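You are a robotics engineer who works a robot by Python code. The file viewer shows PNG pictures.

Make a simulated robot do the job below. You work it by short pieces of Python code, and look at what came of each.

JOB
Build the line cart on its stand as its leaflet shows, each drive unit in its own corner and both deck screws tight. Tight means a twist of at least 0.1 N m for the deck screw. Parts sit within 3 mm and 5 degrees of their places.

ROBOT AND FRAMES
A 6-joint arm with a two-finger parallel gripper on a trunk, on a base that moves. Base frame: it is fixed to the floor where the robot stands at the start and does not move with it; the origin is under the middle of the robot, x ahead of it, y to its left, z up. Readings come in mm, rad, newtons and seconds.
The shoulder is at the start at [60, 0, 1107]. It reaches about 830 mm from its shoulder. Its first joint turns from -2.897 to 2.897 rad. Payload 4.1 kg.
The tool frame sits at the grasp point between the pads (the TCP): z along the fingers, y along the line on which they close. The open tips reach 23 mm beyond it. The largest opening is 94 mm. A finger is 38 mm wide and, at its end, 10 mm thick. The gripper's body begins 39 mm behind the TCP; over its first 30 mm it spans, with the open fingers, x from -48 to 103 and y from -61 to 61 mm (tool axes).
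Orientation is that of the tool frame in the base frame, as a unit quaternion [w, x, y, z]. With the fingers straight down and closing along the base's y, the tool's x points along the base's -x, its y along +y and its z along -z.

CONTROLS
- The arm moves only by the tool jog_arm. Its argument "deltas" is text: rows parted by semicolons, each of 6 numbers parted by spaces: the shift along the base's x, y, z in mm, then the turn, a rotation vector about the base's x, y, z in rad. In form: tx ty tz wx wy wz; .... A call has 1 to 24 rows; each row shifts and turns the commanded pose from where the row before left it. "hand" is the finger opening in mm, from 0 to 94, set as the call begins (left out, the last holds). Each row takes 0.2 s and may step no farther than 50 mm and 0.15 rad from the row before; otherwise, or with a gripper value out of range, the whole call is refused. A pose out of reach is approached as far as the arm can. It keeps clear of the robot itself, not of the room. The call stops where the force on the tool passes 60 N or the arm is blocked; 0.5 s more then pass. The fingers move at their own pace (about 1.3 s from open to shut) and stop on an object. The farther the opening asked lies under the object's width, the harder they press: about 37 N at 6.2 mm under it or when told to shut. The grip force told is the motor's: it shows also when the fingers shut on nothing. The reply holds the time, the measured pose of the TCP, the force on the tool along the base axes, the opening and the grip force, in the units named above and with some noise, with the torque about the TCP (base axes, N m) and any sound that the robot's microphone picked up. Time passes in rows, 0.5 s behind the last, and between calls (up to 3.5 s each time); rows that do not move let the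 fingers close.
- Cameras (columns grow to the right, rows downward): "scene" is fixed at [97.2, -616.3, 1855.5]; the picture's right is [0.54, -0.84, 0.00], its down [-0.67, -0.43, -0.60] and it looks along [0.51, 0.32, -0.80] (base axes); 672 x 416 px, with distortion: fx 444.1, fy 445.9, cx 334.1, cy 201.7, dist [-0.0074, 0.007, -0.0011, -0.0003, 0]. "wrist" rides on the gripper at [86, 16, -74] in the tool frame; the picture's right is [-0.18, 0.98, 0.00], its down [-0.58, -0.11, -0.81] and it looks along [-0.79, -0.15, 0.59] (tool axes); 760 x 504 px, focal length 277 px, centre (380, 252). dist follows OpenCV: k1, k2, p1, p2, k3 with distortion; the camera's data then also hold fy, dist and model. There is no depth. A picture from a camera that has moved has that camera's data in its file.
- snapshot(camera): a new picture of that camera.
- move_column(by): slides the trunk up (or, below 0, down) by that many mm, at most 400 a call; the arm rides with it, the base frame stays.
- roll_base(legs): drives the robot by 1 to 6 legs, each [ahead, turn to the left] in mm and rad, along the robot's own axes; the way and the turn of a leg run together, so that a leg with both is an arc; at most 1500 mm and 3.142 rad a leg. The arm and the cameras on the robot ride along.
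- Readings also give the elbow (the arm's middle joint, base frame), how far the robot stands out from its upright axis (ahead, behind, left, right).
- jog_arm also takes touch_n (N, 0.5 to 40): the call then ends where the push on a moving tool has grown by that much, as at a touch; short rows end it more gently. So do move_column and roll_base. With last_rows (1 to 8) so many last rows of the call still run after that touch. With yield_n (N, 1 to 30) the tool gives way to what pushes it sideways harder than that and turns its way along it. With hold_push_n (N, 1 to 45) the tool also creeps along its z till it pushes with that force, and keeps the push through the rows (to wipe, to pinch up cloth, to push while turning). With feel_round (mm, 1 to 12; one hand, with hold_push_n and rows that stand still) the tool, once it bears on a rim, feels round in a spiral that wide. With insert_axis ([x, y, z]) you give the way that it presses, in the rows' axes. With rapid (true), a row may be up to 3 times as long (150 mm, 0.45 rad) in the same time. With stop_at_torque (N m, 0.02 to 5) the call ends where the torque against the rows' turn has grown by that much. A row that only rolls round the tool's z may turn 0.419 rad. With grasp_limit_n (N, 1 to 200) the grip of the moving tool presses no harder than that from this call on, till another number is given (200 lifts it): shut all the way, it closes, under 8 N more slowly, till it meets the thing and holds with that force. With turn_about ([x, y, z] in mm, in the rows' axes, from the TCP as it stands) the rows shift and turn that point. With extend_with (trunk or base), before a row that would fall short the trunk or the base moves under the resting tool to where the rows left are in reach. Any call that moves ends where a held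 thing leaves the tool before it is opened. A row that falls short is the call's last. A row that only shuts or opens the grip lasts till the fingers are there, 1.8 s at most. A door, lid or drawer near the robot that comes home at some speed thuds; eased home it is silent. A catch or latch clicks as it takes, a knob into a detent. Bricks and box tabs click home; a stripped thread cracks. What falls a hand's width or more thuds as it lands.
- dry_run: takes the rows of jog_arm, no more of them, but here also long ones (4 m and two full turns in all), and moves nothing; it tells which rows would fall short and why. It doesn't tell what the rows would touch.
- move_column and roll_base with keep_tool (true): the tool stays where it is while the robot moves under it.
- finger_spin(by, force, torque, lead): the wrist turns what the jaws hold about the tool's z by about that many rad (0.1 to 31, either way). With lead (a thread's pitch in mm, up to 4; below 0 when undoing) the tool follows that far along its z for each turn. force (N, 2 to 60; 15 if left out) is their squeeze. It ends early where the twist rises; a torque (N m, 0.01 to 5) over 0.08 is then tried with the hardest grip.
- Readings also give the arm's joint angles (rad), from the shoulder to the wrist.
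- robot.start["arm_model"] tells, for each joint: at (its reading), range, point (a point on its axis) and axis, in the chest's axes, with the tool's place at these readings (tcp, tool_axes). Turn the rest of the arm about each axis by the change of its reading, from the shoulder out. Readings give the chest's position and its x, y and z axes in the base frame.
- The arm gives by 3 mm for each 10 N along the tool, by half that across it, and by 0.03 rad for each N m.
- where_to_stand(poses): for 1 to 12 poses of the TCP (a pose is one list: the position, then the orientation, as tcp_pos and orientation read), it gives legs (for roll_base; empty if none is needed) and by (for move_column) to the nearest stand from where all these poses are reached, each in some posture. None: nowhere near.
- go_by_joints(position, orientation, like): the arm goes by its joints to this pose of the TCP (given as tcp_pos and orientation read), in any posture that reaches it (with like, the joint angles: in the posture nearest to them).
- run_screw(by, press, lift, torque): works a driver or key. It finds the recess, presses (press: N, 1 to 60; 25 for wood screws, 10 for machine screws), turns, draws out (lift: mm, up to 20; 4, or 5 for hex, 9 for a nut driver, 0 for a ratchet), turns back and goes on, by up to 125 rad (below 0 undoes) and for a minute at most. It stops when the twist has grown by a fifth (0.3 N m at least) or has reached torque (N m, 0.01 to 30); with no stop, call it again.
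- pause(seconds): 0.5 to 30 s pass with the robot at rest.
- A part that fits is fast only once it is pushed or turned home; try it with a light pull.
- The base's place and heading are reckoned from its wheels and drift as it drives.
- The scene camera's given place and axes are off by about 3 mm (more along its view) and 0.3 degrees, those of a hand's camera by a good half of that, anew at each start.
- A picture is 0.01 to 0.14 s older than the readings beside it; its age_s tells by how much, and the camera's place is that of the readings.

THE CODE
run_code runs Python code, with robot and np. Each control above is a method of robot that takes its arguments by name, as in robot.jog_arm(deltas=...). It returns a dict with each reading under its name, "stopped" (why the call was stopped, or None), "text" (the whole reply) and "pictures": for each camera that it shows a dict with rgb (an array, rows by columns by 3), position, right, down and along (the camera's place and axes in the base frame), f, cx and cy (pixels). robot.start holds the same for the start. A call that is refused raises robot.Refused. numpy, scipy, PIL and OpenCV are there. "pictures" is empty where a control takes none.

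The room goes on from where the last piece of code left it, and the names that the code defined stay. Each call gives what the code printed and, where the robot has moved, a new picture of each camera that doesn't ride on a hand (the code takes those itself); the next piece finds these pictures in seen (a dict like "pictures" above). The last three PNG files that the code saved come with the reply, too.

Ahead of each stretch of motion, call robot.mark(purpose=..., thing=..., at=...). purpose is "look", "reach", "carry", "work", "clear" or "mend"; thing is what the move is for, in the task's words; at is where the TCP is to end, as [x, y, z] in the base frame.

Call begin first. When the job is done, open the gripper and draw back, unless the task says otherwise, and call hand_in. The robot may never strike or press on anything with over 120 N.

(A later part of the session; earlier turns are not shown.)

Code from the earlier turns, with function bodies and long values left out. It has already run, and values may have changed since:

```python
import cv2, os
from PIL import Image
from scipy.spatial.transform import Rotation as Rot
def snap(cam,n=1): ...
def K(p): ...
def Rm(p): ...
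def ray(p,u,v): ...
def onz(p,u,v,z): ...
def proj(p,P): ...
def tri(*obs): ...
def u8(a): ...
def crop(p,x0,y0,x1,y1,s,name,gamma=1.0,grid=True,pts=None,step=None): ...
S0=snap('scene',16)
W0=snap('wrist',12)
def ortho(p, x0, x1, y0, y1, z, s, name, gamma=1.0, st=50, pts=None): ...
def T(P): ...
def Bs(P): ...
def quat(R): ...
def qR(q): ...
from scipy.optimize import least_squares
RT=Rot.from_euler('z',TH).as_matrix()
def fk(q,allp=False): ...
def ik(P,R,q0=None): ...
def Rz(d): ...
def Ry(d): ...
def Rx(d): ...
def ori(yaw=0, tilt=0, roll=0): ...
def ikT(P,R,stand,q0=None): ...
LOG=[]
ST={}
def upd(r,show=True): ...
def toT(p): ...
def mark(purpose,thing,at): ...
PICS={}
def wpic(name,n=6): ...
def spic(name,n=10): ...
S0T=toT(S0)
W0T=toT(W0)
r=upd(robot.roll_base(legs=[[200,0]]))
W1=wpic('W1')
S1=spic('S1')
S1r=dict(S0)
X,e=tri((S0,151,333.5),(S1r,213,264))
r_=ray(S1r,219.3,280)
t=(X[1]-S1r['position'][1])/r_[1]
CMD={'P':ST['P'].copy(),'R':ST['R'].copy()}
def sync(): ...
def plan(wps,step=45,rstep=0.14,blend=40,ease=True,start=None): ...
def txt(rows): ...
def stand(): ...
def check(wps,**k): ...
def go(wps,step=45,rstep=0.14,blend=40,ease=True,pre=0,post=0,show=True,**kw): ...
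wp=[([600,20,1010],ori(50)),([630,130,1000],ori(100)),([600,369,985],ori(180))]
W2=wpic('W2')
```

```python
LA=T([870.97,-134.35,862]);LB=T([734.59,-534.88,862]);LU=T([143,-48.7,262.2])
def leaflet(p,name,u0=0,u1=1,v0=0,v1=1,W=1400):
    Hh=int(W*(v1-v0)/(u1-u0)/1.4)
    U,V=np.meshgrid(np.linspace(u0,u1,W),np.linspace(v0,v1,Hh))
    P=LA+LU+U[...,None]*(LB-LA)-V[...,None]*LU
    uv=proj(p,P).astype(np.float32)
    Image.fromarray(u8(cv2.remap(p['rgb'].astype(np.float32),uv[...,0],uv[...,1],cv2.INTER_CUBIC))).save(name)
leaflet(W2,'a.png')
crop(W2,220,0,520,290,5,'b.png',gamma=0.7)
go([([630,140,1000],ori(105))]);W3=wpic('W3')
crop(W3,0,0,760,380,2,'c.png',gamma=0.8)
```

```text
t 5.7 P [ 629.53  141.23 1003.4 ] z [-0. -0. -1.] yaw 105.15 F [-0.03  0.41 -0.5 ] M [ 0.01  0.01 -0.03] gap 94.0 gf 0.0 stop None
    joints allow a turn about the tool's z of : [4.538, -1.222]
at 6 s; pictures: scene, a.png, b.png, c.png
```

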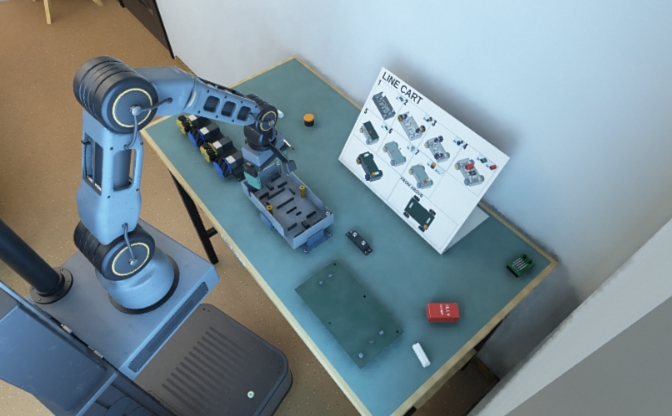

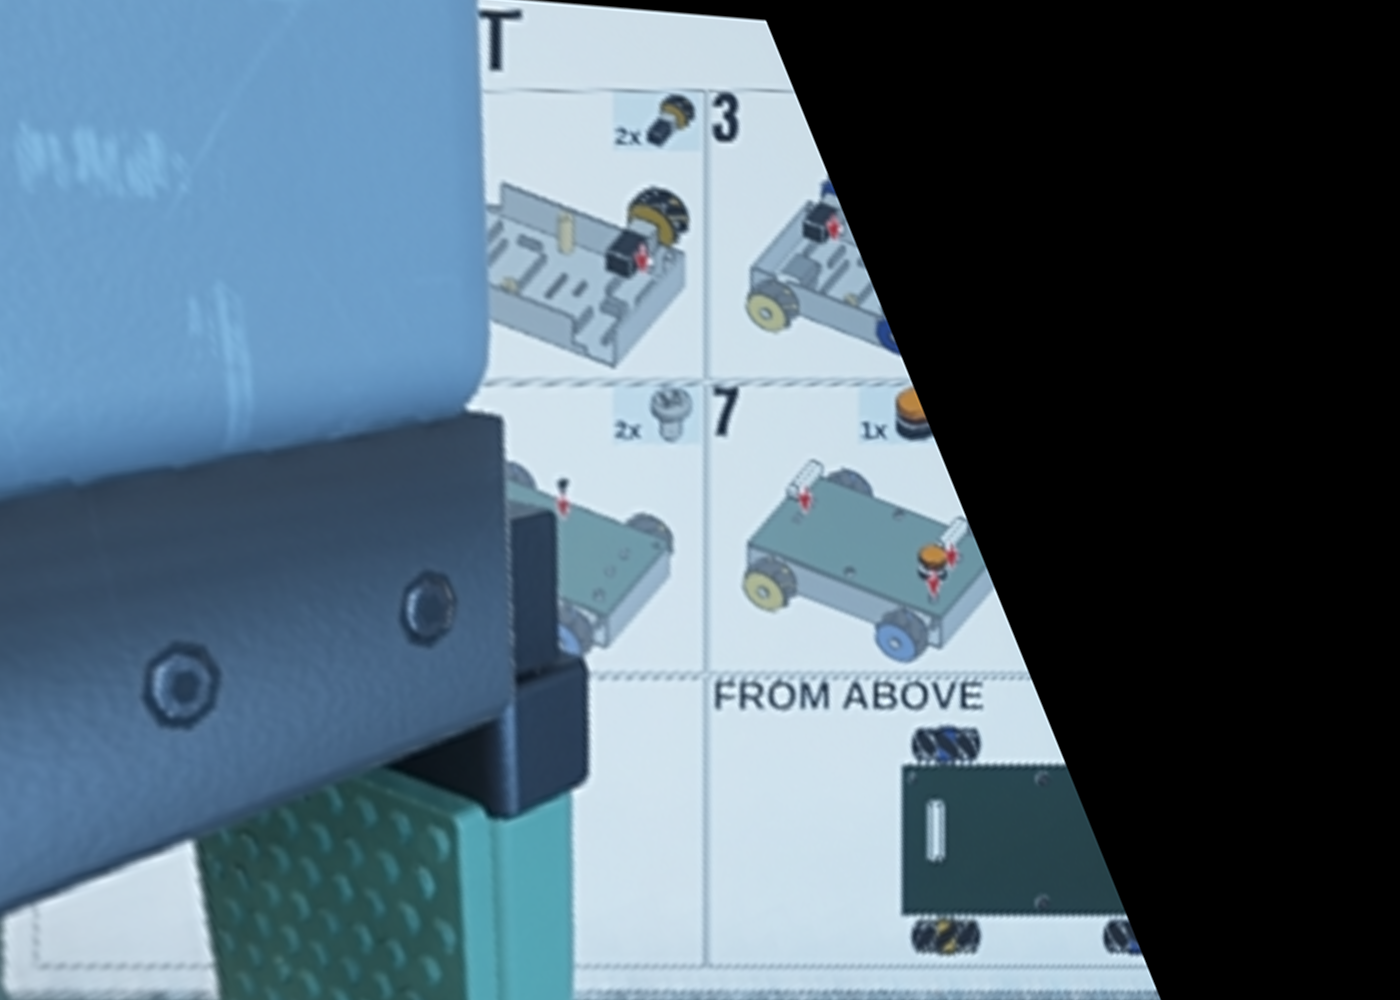

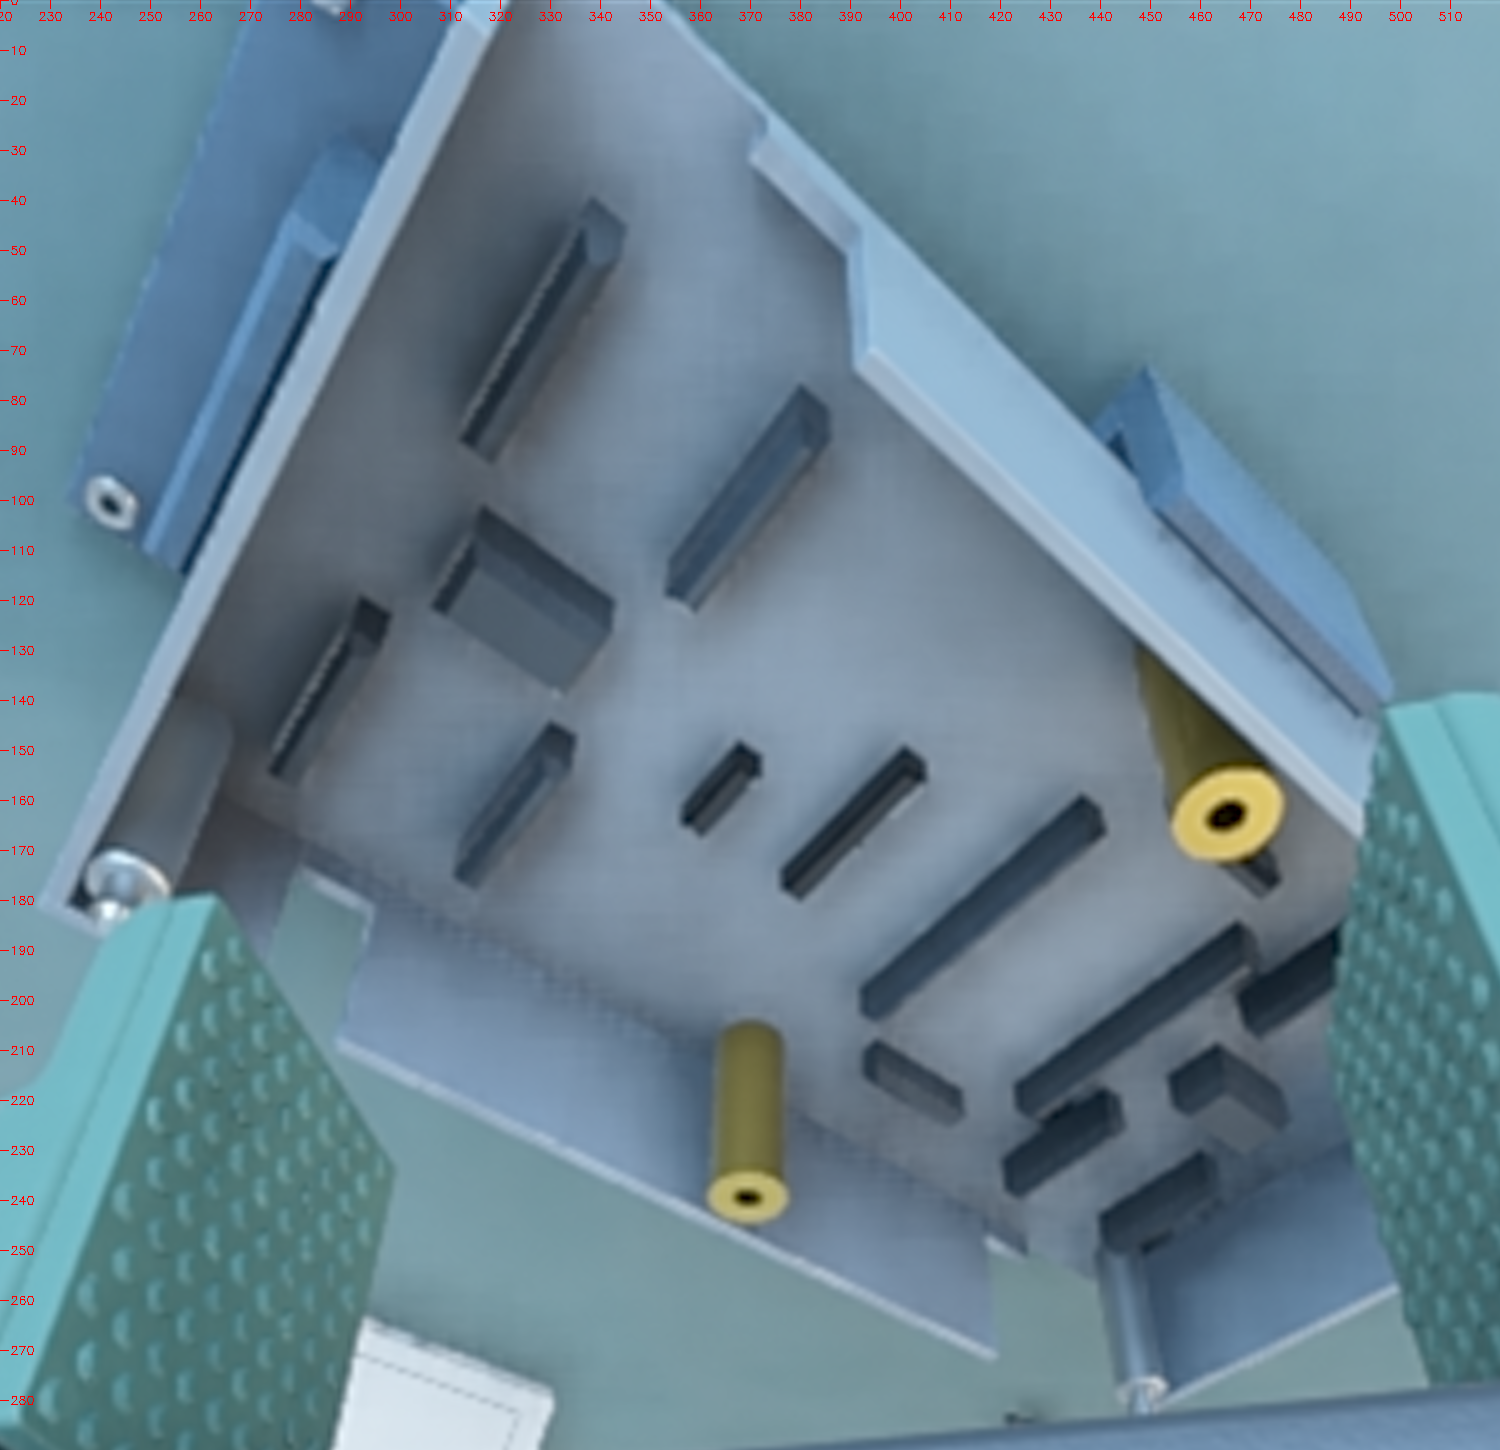

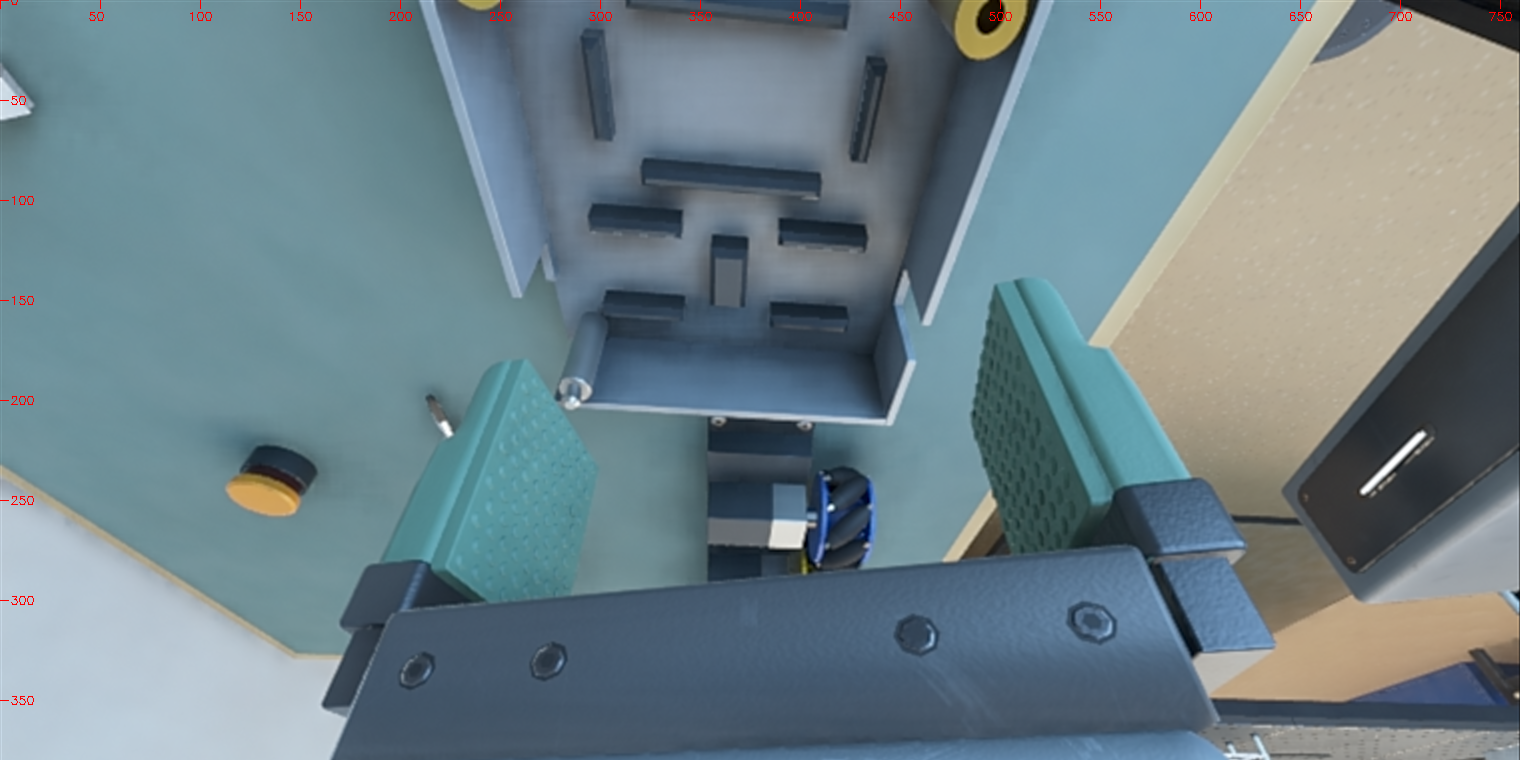

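```python
def wpic(name,n=8):
    rs=[robot.snapshot(camera='wrist') for i in range(n)]
    ps=[r['pictures']['wrist'] for r in rs]
    q=dict(ps[0]); q['rgb']=np.mean([a['rgb'].astype(np.float32) for a in ps],axis=0)
    for k in ['position','right','down','along']: q[k]=np.mean([a[k] for a in ps],axis=0)
    p=toT(q);PICS[name]=p;p['sd']=np.std([a['position'] for a in ps],axis=0);p['keys']=list(rs[0].keys())
    return p
t_=wpic('W3b');print(t_['keys'],t_['sd'],t_['position'],W3['position'])
for p in (W1,W2,W3): print(p['R'].T@(p['position']-p['P']),(Rm(p)@p['R']).round(4).tolist())
go([([612,369,975],ori(180))],hand=46,post=1);W4=wpic('W4')
print(ST['R'].T@(W4['position']-ST['P']),(Rm(W4)@ST['R']).round(4).tolist())
crop(W3,200,0,530,300,4.5,'a.png',gamma=0.7)
crop(W4,0,0,760,380,2,'c.png',gamma=0.7)
```

```text
['stopped', 'text', 'taken', 'pictures'] [0. 0. 0.] [ 637.38   53.09 1075.9 ] [ 637.38   53.09 1075.9 ]
[ 85.77  16.17 -74.7 ] [[-0.1857, 0.9826, 0.0009], [-0.5807, -0.1091, -0.8068], [-0.7926, -0.1503, 0.5908]]
[ 86.83  16.21 -73.81] [[-0.1854, 0.9827, 0.0011], [-0.5815, -0.1088, -0.8062], [-0.7921, -0.1502, 0.5916]]
[ 87.44  15.56 -72.11] [[-0.1848, 0.9828, 0.003], [-0.5813, -0.1069, -0.8066], [-0.7924, -0.1509, 0.5911]]
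t 8.6 P [610.49 369.45 976.5 ] z [ 0. -0. -1.] yaw 179.96 F [ 0.38  0.44 -0.4 ] M [-0.01  0.04  0.04] gap 45.6 gf 0.0 stop None
    joints allow a turn about the tool's z of : [5.411, -0.524]
[ 88.67  17.41 -74.31] [[-0.1848, 0.9828, 0.0023], [-0.5813, -0.1075, -0.8066], [-0.7925, -0.1505, 0.5912]]
at 9 s; pictures: scene, a.png, c.png
```

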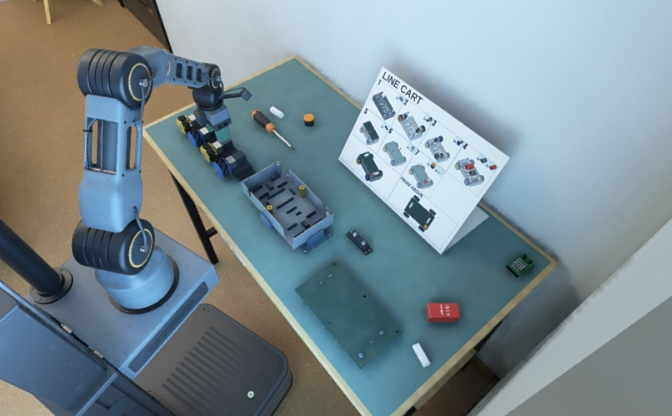

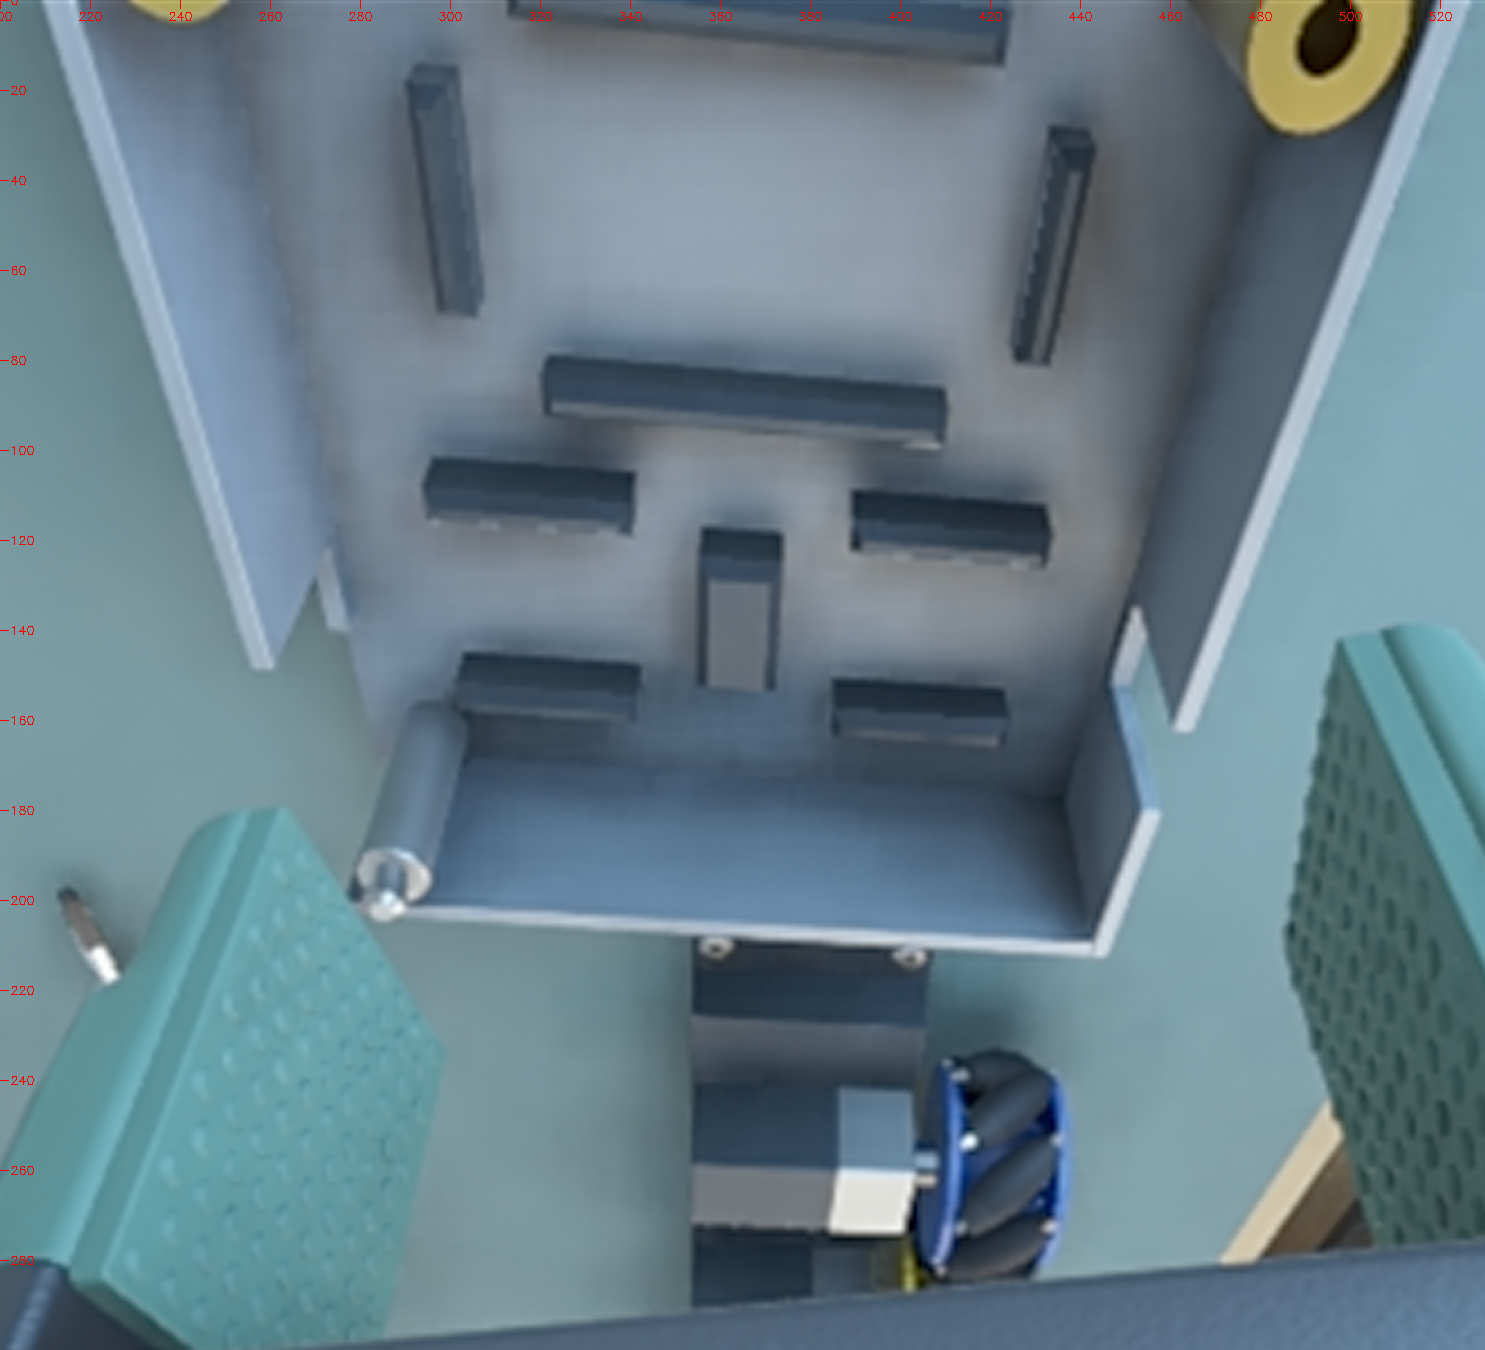

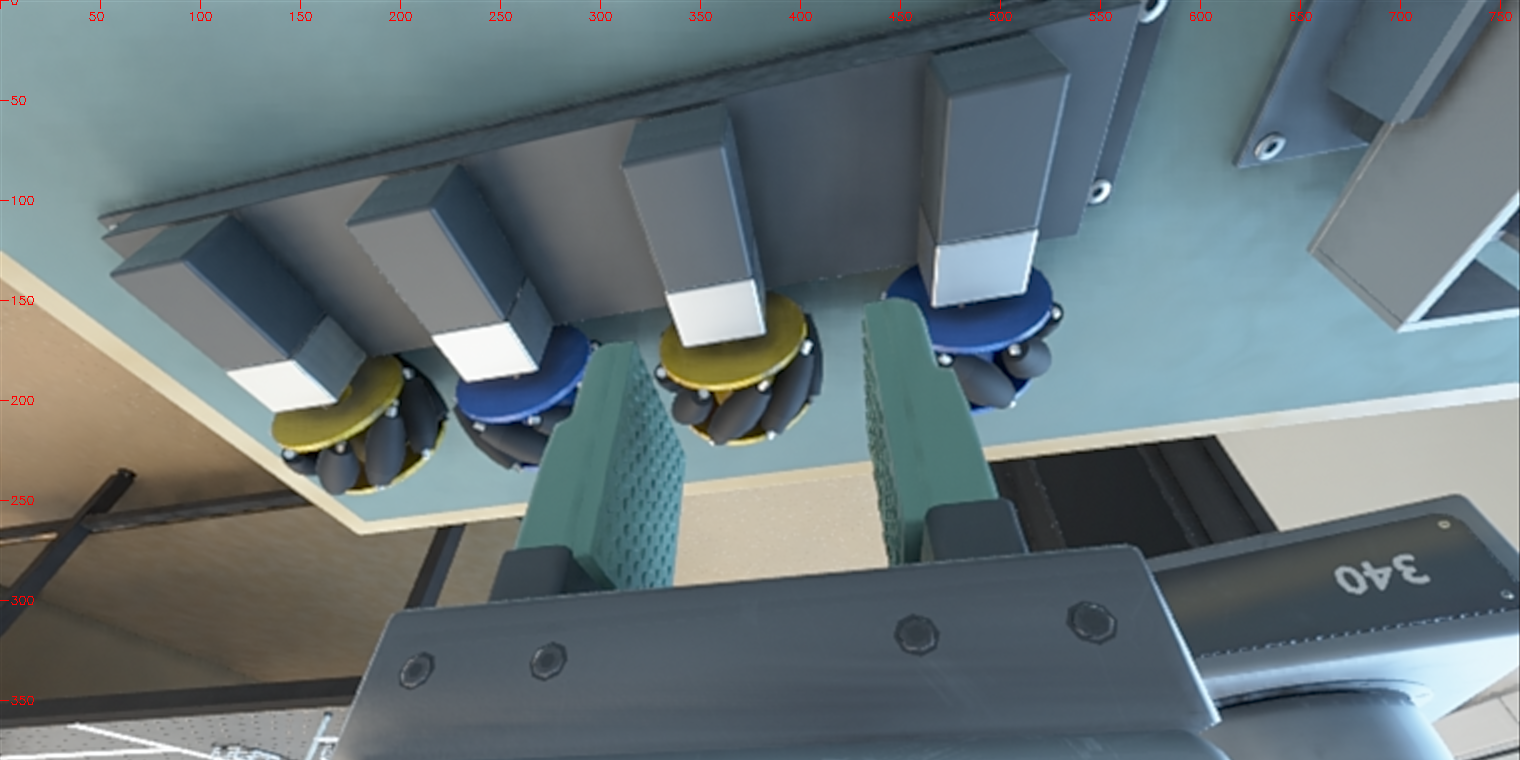

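```python
a1=robot.snapshot(camera='wrist');a2=robot.snapshot(camera='wrist');print(a1['text'],np.abs(a1['pictures']['wrist']['rgb'].astype(int)-a2['pictures']['wrist']['rgb']).mean())
RC=np.array([[-0.185,0.9827,0.0],[-0.5813,-0.1094,-0.8063],[-0.7924,-0.1492,0.5915]]);U_,_,V_=np.linalg.svd(RC);RC=U_@V_
TC=np.array([86.3,16.2,-74.0])
def camtcp(p):
    R=Rm(p).T@RC;return p['position']-R@TC,R
for p,c,Rc in ((W1,[455.82,-62.73,1200.1],ori(18.26)),(W2,[600,20,1010],ori(50)),(W3,[630,140,1000],ori(105)),(W4,[612,369,975],ori(180))):
    P_,R_=camtcp(p);print(P_-c,1000*Rot.from_matrix(R_@Rc.T).as_rotvec())
for l in LOG:
    P_,R_=fk(l['joint angles']);print(T(l['tcp_pos']),T(P_+[194.4,0,1107]),l['chest position'],l['chest axes'][0],l['robot x, y, heading'])
crop(W4,290,0,660,220,4.2,'a.png',gamma=0.7)
crop(W4,40,60,320,260,5,'b.png',gamma=0.7)
crop(W1,355,100,565,220,7,'c.png',gamma=0.7)
```

```text
taken 0.8880238791423002
[0.58 0.03 0.78] [-0.73 -0.92 -0.6 ]
[ 0.79  0.16 -0.  ] [ 3.47  0.   -1.36]
[0.66 0.35 1.55] [-3.72 -2.8   2.76]
[ 0.84 -0.59  1.85] [-1.32 -2.59 -0.54]
[ 455.82  -62.73 1200.1 ] [ 455.98  -62.45 1201.03] [194.2, -0.4, 1106.4] [1.0, 0.0016, 0.0006] [194.6, 3.8, 0.002]
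[ 601.07   20.66 1010.2 ] [ 600.51   19.78 1010.06] [194.3, -0.5, 1106.4] [1.0, 0.0014, 0.0002] [194.3, 3.8, 0.002]
[ 629.53  141.23 1003.4 ] [ 628.99  140.76 1001.52] [194.4, -0.5, 1106.4] [1.0, 0.0014, 0.0001] [194.4, 3.8, 0.002]
[610.49 369.45 976.5 ] [611.78 369.36 976.8 ] [194.5, -0.3, 1106.4] [1.0, 0.0014, 0.0] [194.4, 3.8, 0.002]
at 9 s; pictures: a.png, b.png, c.png
```

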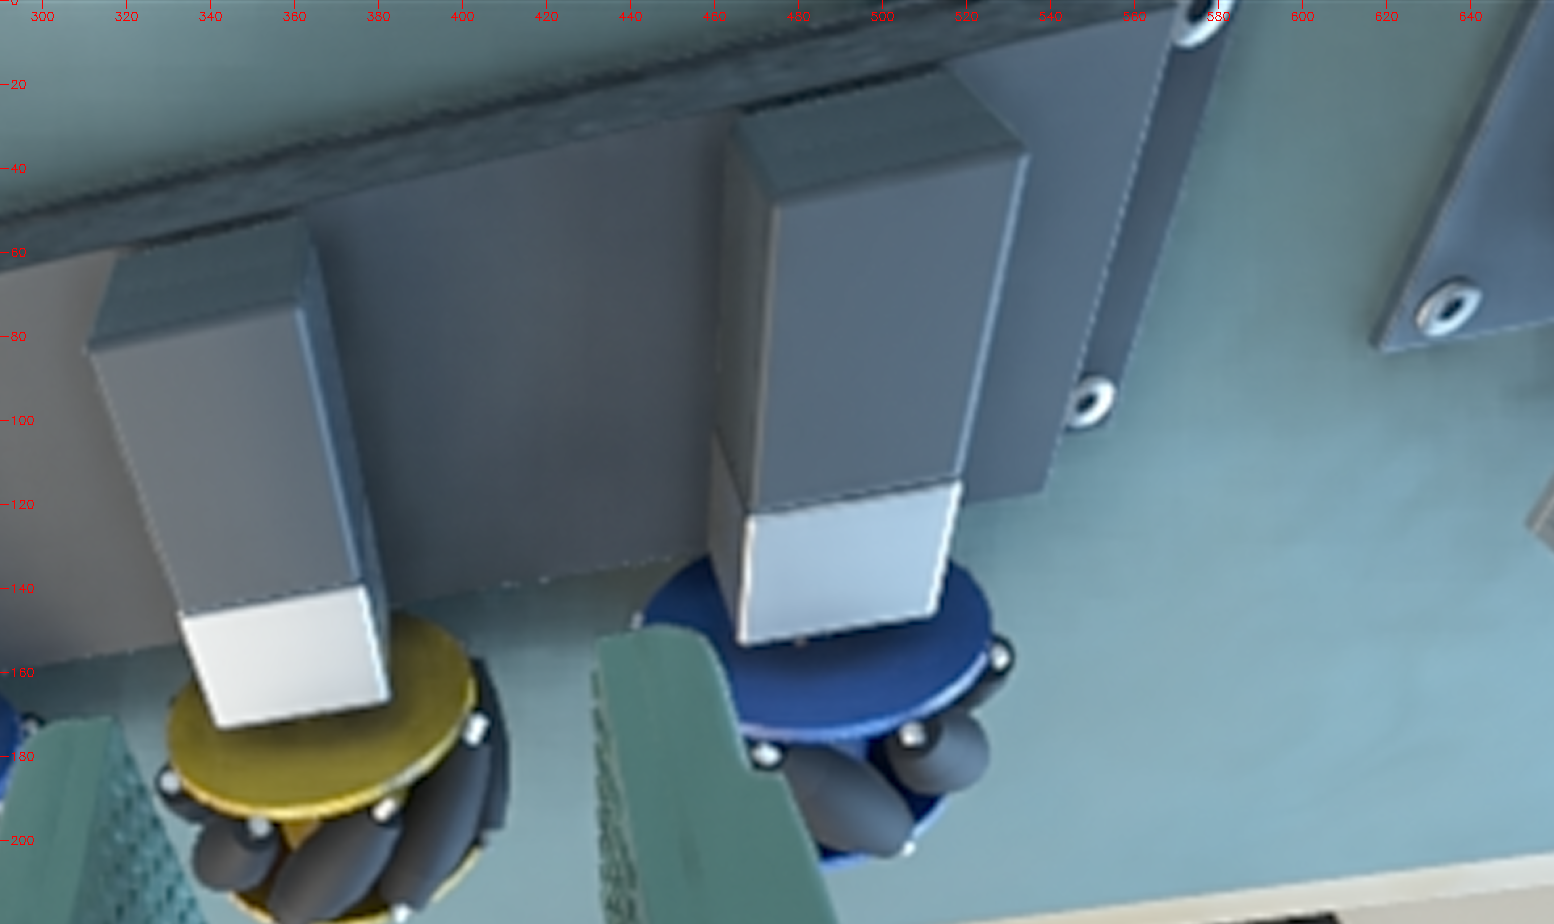

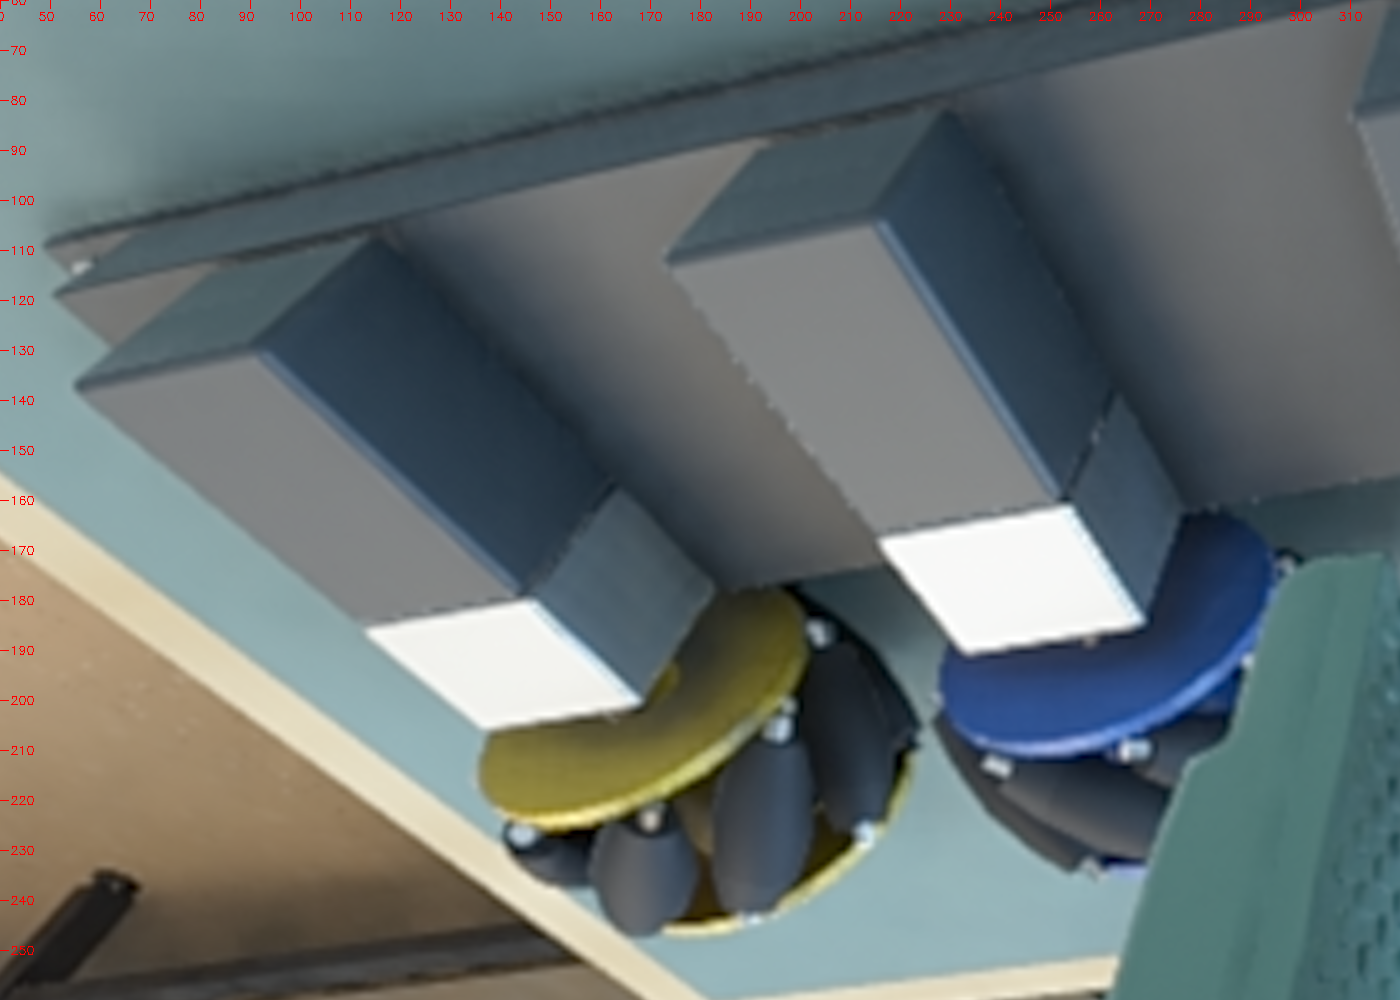

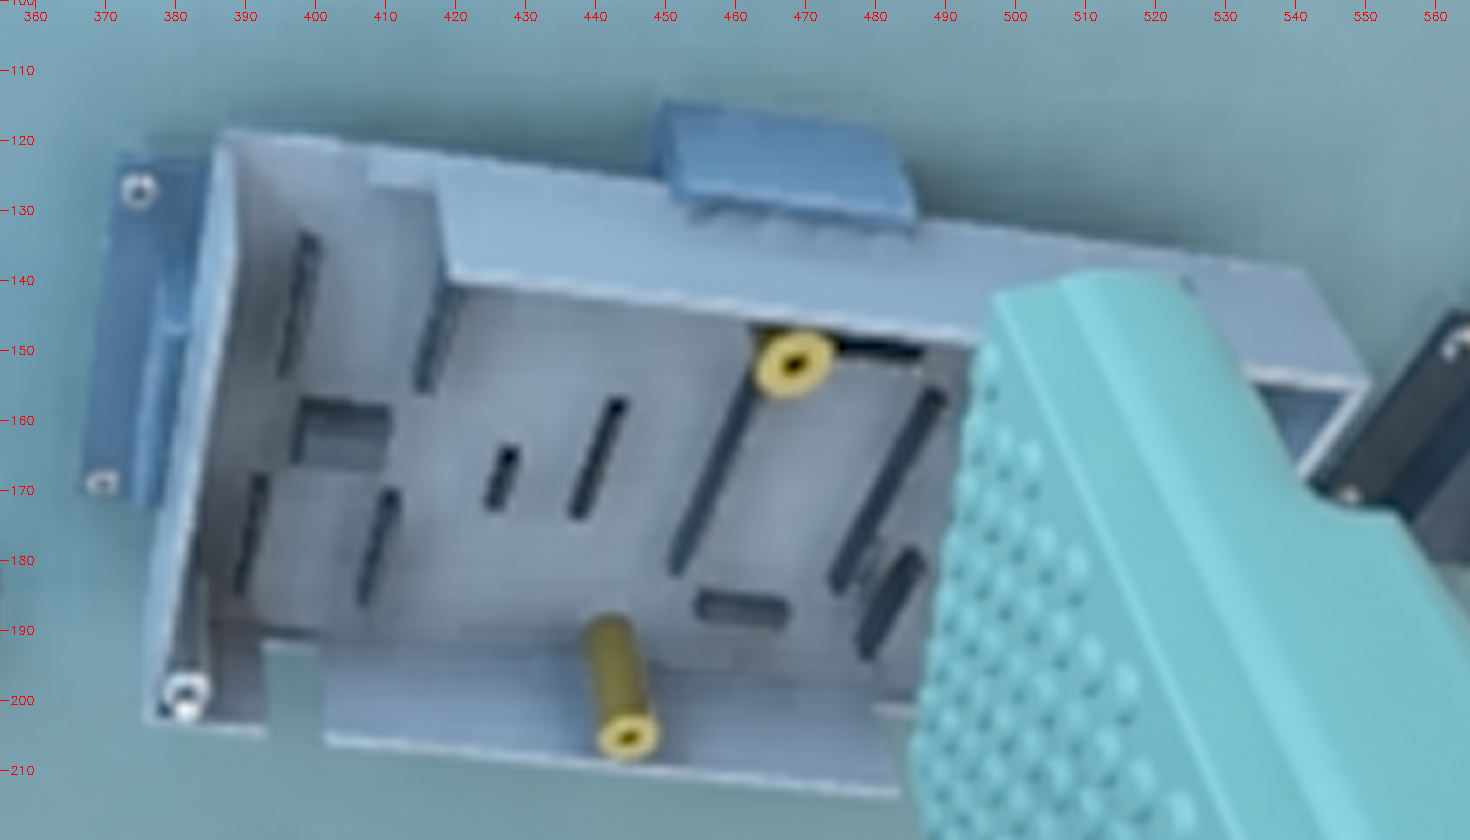

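```python
PICS['S0']=S0T
OBS={
'postN':{'W1':(468.4,151.9),'W2':(465,163),'W3':(494.8,8.3),'S0':(269,207)},
'postF':{'W1':(444.8,205.3),'W2':(369.5,239.4),'S0':(301.7,187.2)},
'sscrFR':{'W1':(369.7,168.9),'W2':(242.3,100.4),'S0':(329,234.3)},
'cNL':{'W1':(550.8,154.3),'W3':(445.8,212.4),'W4':(698.5,165.5),'S0':(240.3,181.5)},
'u4tr':{'W3':(353.8,259),'W4':(535,34),'W1':(571.3,190)},
'u4tl':{'W3':(353.8,272.4),'W4':(474.5,47.5),'W1':(585,191.3)},
'u4fr':{'W3':(403.2,260.4),'W4':(513,145.5),'W1':(594.5,163.5)},
'u4fl':{'W3':(401,274.3),'W4':(466.2,153.7)},
'u4gr':{'W3':(386,260),'W4':(519,114),'W1':(585.7,174.7)},
'u4gl':{'W3':(384.3,273.7),'W4':(467.8,122.5),'W1':(599.5,176.3)},
'u3gr':{'W4':(376.7,139),'W1':(628,180)},
'u3gl':{'W4':(332.3,146.2),'W1':(641.3,181.5)},
'u2gr':{'W4':(253.7,160.6),'W1':(668.7,184.5)},
'u2gl':{'W4':(215.4,167.5),'W1':(682,186)},
'u1gr':{'W4':(146,179),'W1':(707,189)},
'u1gl':{'W4':(112.6,185.6),'W1':(720,190.3)},
'rsN':{'W1':(563.8,149),'W3':(402,212.5),'W4':(549.8,95.5),'S0':(238.7,178.7)},
'rsF':{'W3':(359,210.3),'W4':(575.5,2.5)},
'pinL':{'W3':(287.3,194.3),'W2':(448.3,278.5)},
'pinR':{'W1':(381.6,198.7),'W2':(245.3,176.3),'S0':(327.5,213)},
'fwL':{'W2':(419,271.7),'W3':(256.4,148.7),'W1':(483.3,213.7)},
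'blkL':{'W2':(463.5,208.8),'W3':(373.8,118)},
'ribF':{'W2':(395,207.8),'W3':(301.6,14.6)},
'ribL':{'W2':(467.3,184.2),'W3':(410,86.3)},
'nwR':{'W2':(393.5,69.5),'W1':(419,139.3)},
'scr1':{'W2':(147.5,117.5),'W1':(340.6,191.3),'S0':(354.3,234)},
'scr2':{'W2':(86.3,86.8),'W1':(322.1,189.4),'S0':(363,242.5)},
}
CAL={'dt':np.zeros(3),'dr':np.zeros(3)}
def adj(p,dt,dr,wt=np.zeros(3),wr=np.zeros(3)):
    # dt, dr in tool frame; wt, wr in bench frame
    q=dict(p);R=Rm(p).T@RC
    Rw=Rot.from_rotvec(R@dr+wr).as_matrix()
    q['position']=p['position']+R@dt+wt
    for k in ['right','down','along']: q[k]=Rw@p[k]
    return q
def BA(OBS,sw=0.25,sr=0.0007,verbose=True):
    names=list(OBS);cams=sorted({c for o in OBS.values() for c in o})
    X0=np.array([tri(*[(PICS[c],*uv) for c,uv in OBS[n].items()])[0] for n in names])
    def unpack(x):
        C={}
        for i,c in enumerate(cams):
            w=x[6+6*i:12+6*i]
            C[c]=adj(PICS[c],x[:3]*(c[0]=='W'),x[3:6]/1000*(c[0]=='W'),w[:3],w[3:]/1000)
        return C,x[6+6*len(cams):].reshape(-1,3)
    def f(x):
        C,X=unpack(x);r=[x[:3]/1.8,x[3:6]/3.0]
        for i,c in enumerate(cams):
            w=x[6+6*i:12+6*i]
            r+= [w[:3]/sw,w[3:]/1000/sr] if c[0]=='W' else [w[:3]/5,w[3:]/6]
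        for n,P in zip(names,X):
            for c,uv in OBS[n].items(): r.append((proj(C[c],P)-uv)/0.4)
        return np.concatenate(r)
    s=least_squares(f,np.r_[np.zeros(6+6*len(cams)),X0.ravel()],loss='soft_l1',f_scale=2)
    C,X=unpack(s.x);sd=np.sqrt(np.diag(np.linalg.inv(s.jac.T@s.jac)))
    print('dt',s.x[:3],'dr',s.x[3:6],'sd',sd[:6])
    for i,c in enumerate(cams): print(c,s.x[6+6*i:12+6*i])
    if verbose:
        for n,P in zip(names,X): print(n,P,{c:np.round(proj(C[c],P)-uv,1).tolist() for c,uv in OBS[n].items()})
    return s.x[:3],s.x[3:6]/1000,C,dict(zip(names,X))
dt,dr,C,X=BA(OBS)
def toolcam(dt,dr):
    p=dict(position=TC.copy(),right=RC[0],down=RC[1],along=RC[2],f=277.2,cx=380.,cy=252.);return adj(p,dt,dr)
for tc in (toolcam(np.zeros(3),np.zeros(3)),toolcam(dt,dr)):
    print([onz(tc,u,v,23) for u,v in [(497,141.5),(485.5,208),(263,179.3),(299,233)]])
```

```text
dt [-1.41 -0.08 -0.31] dr [-0.52  0.84  0.46] sd [0.71 0.69 1.78 1.12 1.55 2.35]
S0 [-0.66  1.49 -1.98  0.51 -1.43 -0.92]
W1 [ 0.05  0.24  0.07  0.31 -0.39  0.35]
W2 [ 0.18 -0.23 -0.09 -0.26 -0.06 -0.75]
W3 [-0.19 -0.14 -0.14 -0.51  0.34  0.16]
W4 [-0.05  0.13  0.16  0.39  0.04  0.13]
postN [586.93  82.78 925.48] {'W1': [0.3, -0.1], 'W2': [0.0, 0.1], 'W3': [-0.0, -0.1], 'S0': [-0.2, 0.1]}
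postF [692.7   82.55 925.43] {'W1': [0.1, -0.1], 'W2': [-0.2, -0.0], 'S0': [-0.2, -0.2]}
sscrFR [678.94 -51.12 866.22] {'W1': [0.1, -0.2], 'W2': [-0.1, 0.1], 'S0': [-0.0, 0.0]}
cNL [575.29 201.56 925.97] {'W1': [0.0, 0.3], 'W3': [0.1, -0.0], 'W4': [-0.0, -0.0], 'S0': [0.1, 0.3]}
u4tr [646.33 295.12 907.43] {'W3': [-0.3, -0.3], 'W4': [0.0, 0.1], 'W1': [0.2, 0.2]}
u4tl [646.31 320.09 908.06] {'W3': [-0.3, -0.5], 'W4': [-0.0, 0.2], 'W1': [-0.1, 0.6]}
u4fr [592.91 294.19 907.3 ] {'W3': [0.6, 0.0], 'W4': [-0.1, -0.1], 'W1': [-0.2, 0.5]}
u4fl [592.69 320.46 907.98] {'W3': [-0.3, -0.2], 'W4': [-0.0, 0.2]}
u4gr [611.92 294.76 907.86] {'W3': [0.0, 0.4], 'W4': [0.1, -0.2], 'W1': [0.2, -0.6]}
u4gl [612.17 320.7  908.06] {'W3': [-0.7, -0.2], 'W4': [0.1, 0.0], 'W1': [0.9, -0.3]}
u3gr [612.66 370.28 909.37] {'W4': [-0.0, 0.1], 'W1': [-0.2, -0.0]}
u3gl [612.84 396.02 908.97] {'W4': [0.1, -0.1], 'W1': [0.2, 0.1]}
u2gr [612.19 445.61 908.78] {'W4': [-0.1, 0.2], 'W1': [-0.5, -0.2]}
u2gl [612.09 471.34 908.77] {'W4': [-0.1, 0.1], 'W1': [-0.3, -0.2]}
u1gr [612.4  520.86 908.51] {'W4': [-0.1, 0.1], 'W1': [-0.2, -0.2]}
u1gl [612.12 546.42 908.79] {'W4': [0.0, -0.0], 'W1': [0.0, 0.0]}
rsN [597.   262.2  868.03] {'W1': [0.1, 0.2], 'W3': [0.6, -0.0], 'W4': [-0.0, -0.2], 'S0': [0.3, -0.3]}
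rsF [642.44 262.79 868.06] {'W3': [0.5, 0.2], 'W4': [0.0, -0.2]}
pinL [692.55 193.31 925.42] {'W3': [-0.0, -0.0], 'W2': [0.0, 0.0]}
pinR [693.17 -28.29 923.79] {'W1': [-0.0, -0.3], 'W2': [-0.0, 0.2], 'S0': [-0.0, 0.4]}
fwL [704.89 158.74 924.15] {'W2': [-0.6, 0.0], 'W3': [0.1, 0.1], 'W1': [0.2, -0.1]}
blkL [633.67 153.22 887.58] {'W2': [-0.4, -0.1], 'W3': [0.1, 0.2]}
ribF [675.42 100.59 887.09] {'W2': [0.3, 0.0], 'W3': [-0.1, -0.1]}
ribL [612.18 130.99 887.49] {'W2': [-0.0, -0.0], 'W3': [0.0, 0.0]}
nwR [573.5    6.38 931.88] {'W2': [-0.0, -0.0], 'W1': [0.1, 0.1]}
scr1 [ 724.41 -100.15  882.61] {'W2': [0.1, -0.2], 'W1': [0.0, 0.4], 'S0': [0.1, -0.1]}
scr2 [ 724.31 -134.05  883.37] {'W2': [0.1, -0.2], 'W1': [-0.1, 0.7], 'S0': [-0.0, -0.1]}
[array([18.43, 49.06, 23.  ]), array([-17.58,  48.85,  23.  ]), array([ 18.43, -48.46,  23.  ]), array([-18.46, -48.12,  23.  ])]
[array([16.89, 49.09, 23.  ]), array([-19.19,  48.86,  23.  ]), array([ 16.97, -48.67,  23.  ]), array([-19.97, -48.32,  23.  ])]
at 9 s; pictures: none, as the robot has not moved
```

```python
CAL['dt'],CAL['dr']=dt,dr
def cal(p): return adj(p,CAL['dt'],CAL['dr'])
def ona(p,u,v,a,ax=0):
    r=ray(p,u,v);o=p['position'];return o+r*(a-o[ax])/r[ax]
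print('motor bottom',ona(C['W4'],465,27,646.3),ona(C['W4'],514,16.5,646.3),ona(C['W4'],183,177.5,520.8,1))
for n,cs in dict(u4=[(535,34),(474.5,47.5),(513,145.5),(466.2,153.7)],u3=[(361.3,72),(311,82.5),(382.8,167),(342,173.4)],u2=[(216,103.3),(173,112),(269,184.7),(233.3,191)],u1=[(92.2,129.6),(54.8,137),(168.6,200.8),(137,206.2)]).items():
    P=np.array([onz(C['W4'],u,v,908.5) for u,v in cs]);d=P[:2].mean(0)-P[2:].mean(0)
    print(n,P.mean(0),np.degrees(np.arctan2(d[1],d[0])),P[:,:2].round(1).tolist())
for n,(c,u,v) in dict(blk1=('W3',356,116.7),blk2=('W3',373.8,118),r1=('W3',295.7,101.5),r2=('W3',341,104.6),r3=('W3',389.5,108.8),r4=('W3',432.5,112),r5=('W3',302.7,145),r6=('W3',342.3,147.6),r7=('W3',385,150.5),r8=('W3',423.2,153),rL=('W3',321.5,79),rN=('W3',433.2,27.8),rN2=('W3',441.5,28.5),rF2=('W3',292.3,14),
   a=('W2',338.4,39.6),a2=('W2',345,45.8),b=('W2',380.3,77),b2=('W2',385.6,82),c=('W2',317,101.4),c2=('W2',342.8,120),d=('W2',293,119.4),d2=('W2',298,122.8),e=('W2',330.8,144.3),e2=('W2',335.2,147.2),h=('W2',368.2,148.2),h2=('W2',372,151),i=('W2',401,149.2),i2=('W2',405,152.4),j=('W2',437,158.8),j2=('W2',440.6,161.6)).items():
    print(n,onz(C[c],u,v,887.4)-[639.8,82.65,0])
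print('rib top',ona(C['W3'],423.6,163.5,82.65+96.3,1),ona(C['W3'],371,129,82.65+70.6,1),ona(C['W2'],338,52.6,639.8-47))
ortho(C['W3'],560,720,80,220,887.4,7,'a.png',gamma=0.7,st=10)
ortho(C['W2'],560,720,-50,150,887.4,7,'b.png',gamma=0.7,st=10)
```

```text
motor bottom [646.3  319.22 880.58] [646.3  296.43 881.32] [594.27 520.8  884.54]
u4 [620.05 307.74 908.5 ] 0.290684898900294 [[646.7, 295.6], [646.5, 320.2], [593.7, 294.6], [593.2, 320.6]]
u3 [619.85 383.21 908.5 ] -0.271440202442163 [[646.4, 370.8], [646.5, 395.4], [593.2, 370.3], [593.3, 396.3]]
u2 [619.85 458.58 908.5 ] -0.6510179732928181 [[646.3, 446.0], [646.5, 470.6], [593.5, 445.8], [593.0, 471.9]]
u1 [619.91 533.93 908.5 ] -0.9989015757401 [[646.4, 521.1], [646.7, 545.8], [593.5, 521.4], [593.2, 547.4]]
blk1 [  6.28  70.58 887.4 ]
blk2 [ -6.    70.52 887.4 ]
r1 [ 46.05  63.54 887.4 ]
r2 [ 16.31  63.19 887.4 ]
r3 [-16.16  63.39 887.4 ]
r4 [-45.51  63.23 887.4 ]
r5 [ 46.05  95.34 887.4 ]
r6 [ 16.43  95.16 887.4 ]
r7 [-16.06  95.06 887.4 ]
r8 [-45.61  94.88 887.4 ]
rL [ 27.84  48.53 887.4 ]
rN [-35.34  17.95 887.4 ]
rN2 [-39.94  17.9  887.4 ]
rF2 [ 40.41  18.04 887.4 ]
a [-46.07 -99.62 887.4 ]
a2 [-45.95 -94.93 887.4 ]
b [-46.14 -67.94 887.4 ]
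b2 [-46.02 -63.38 887.4 ]
c [ -6.78 -92.11 887.4 ]
c2 [ -6.9  -71.12 887.4 ]
d [ 15.51 -99.4  887.4 ]
d2 [ 15.58 -95.44 887.4 ]
e [ 15.51 -67.71 887.4 ]
e2 [ 15.52 -63.68 887.4 ]
h [ -0.25 -42.87 887.4 ]
h2 [ -0.16 -38.99 887.4 ]
i [-16.02 -22.03 887.4 ]
i2 [-15.92 -17.56 887.4 ]
j [-28.18   7.02 887.4 ]
j2 [-28.26  11.4  887.4 ]
rib top [594.63 178.95 898.68] [635.43 153.25 901.6 ] [592.8  -15.81 907.31]
at 9 s; pictures: a.png, b.png
```

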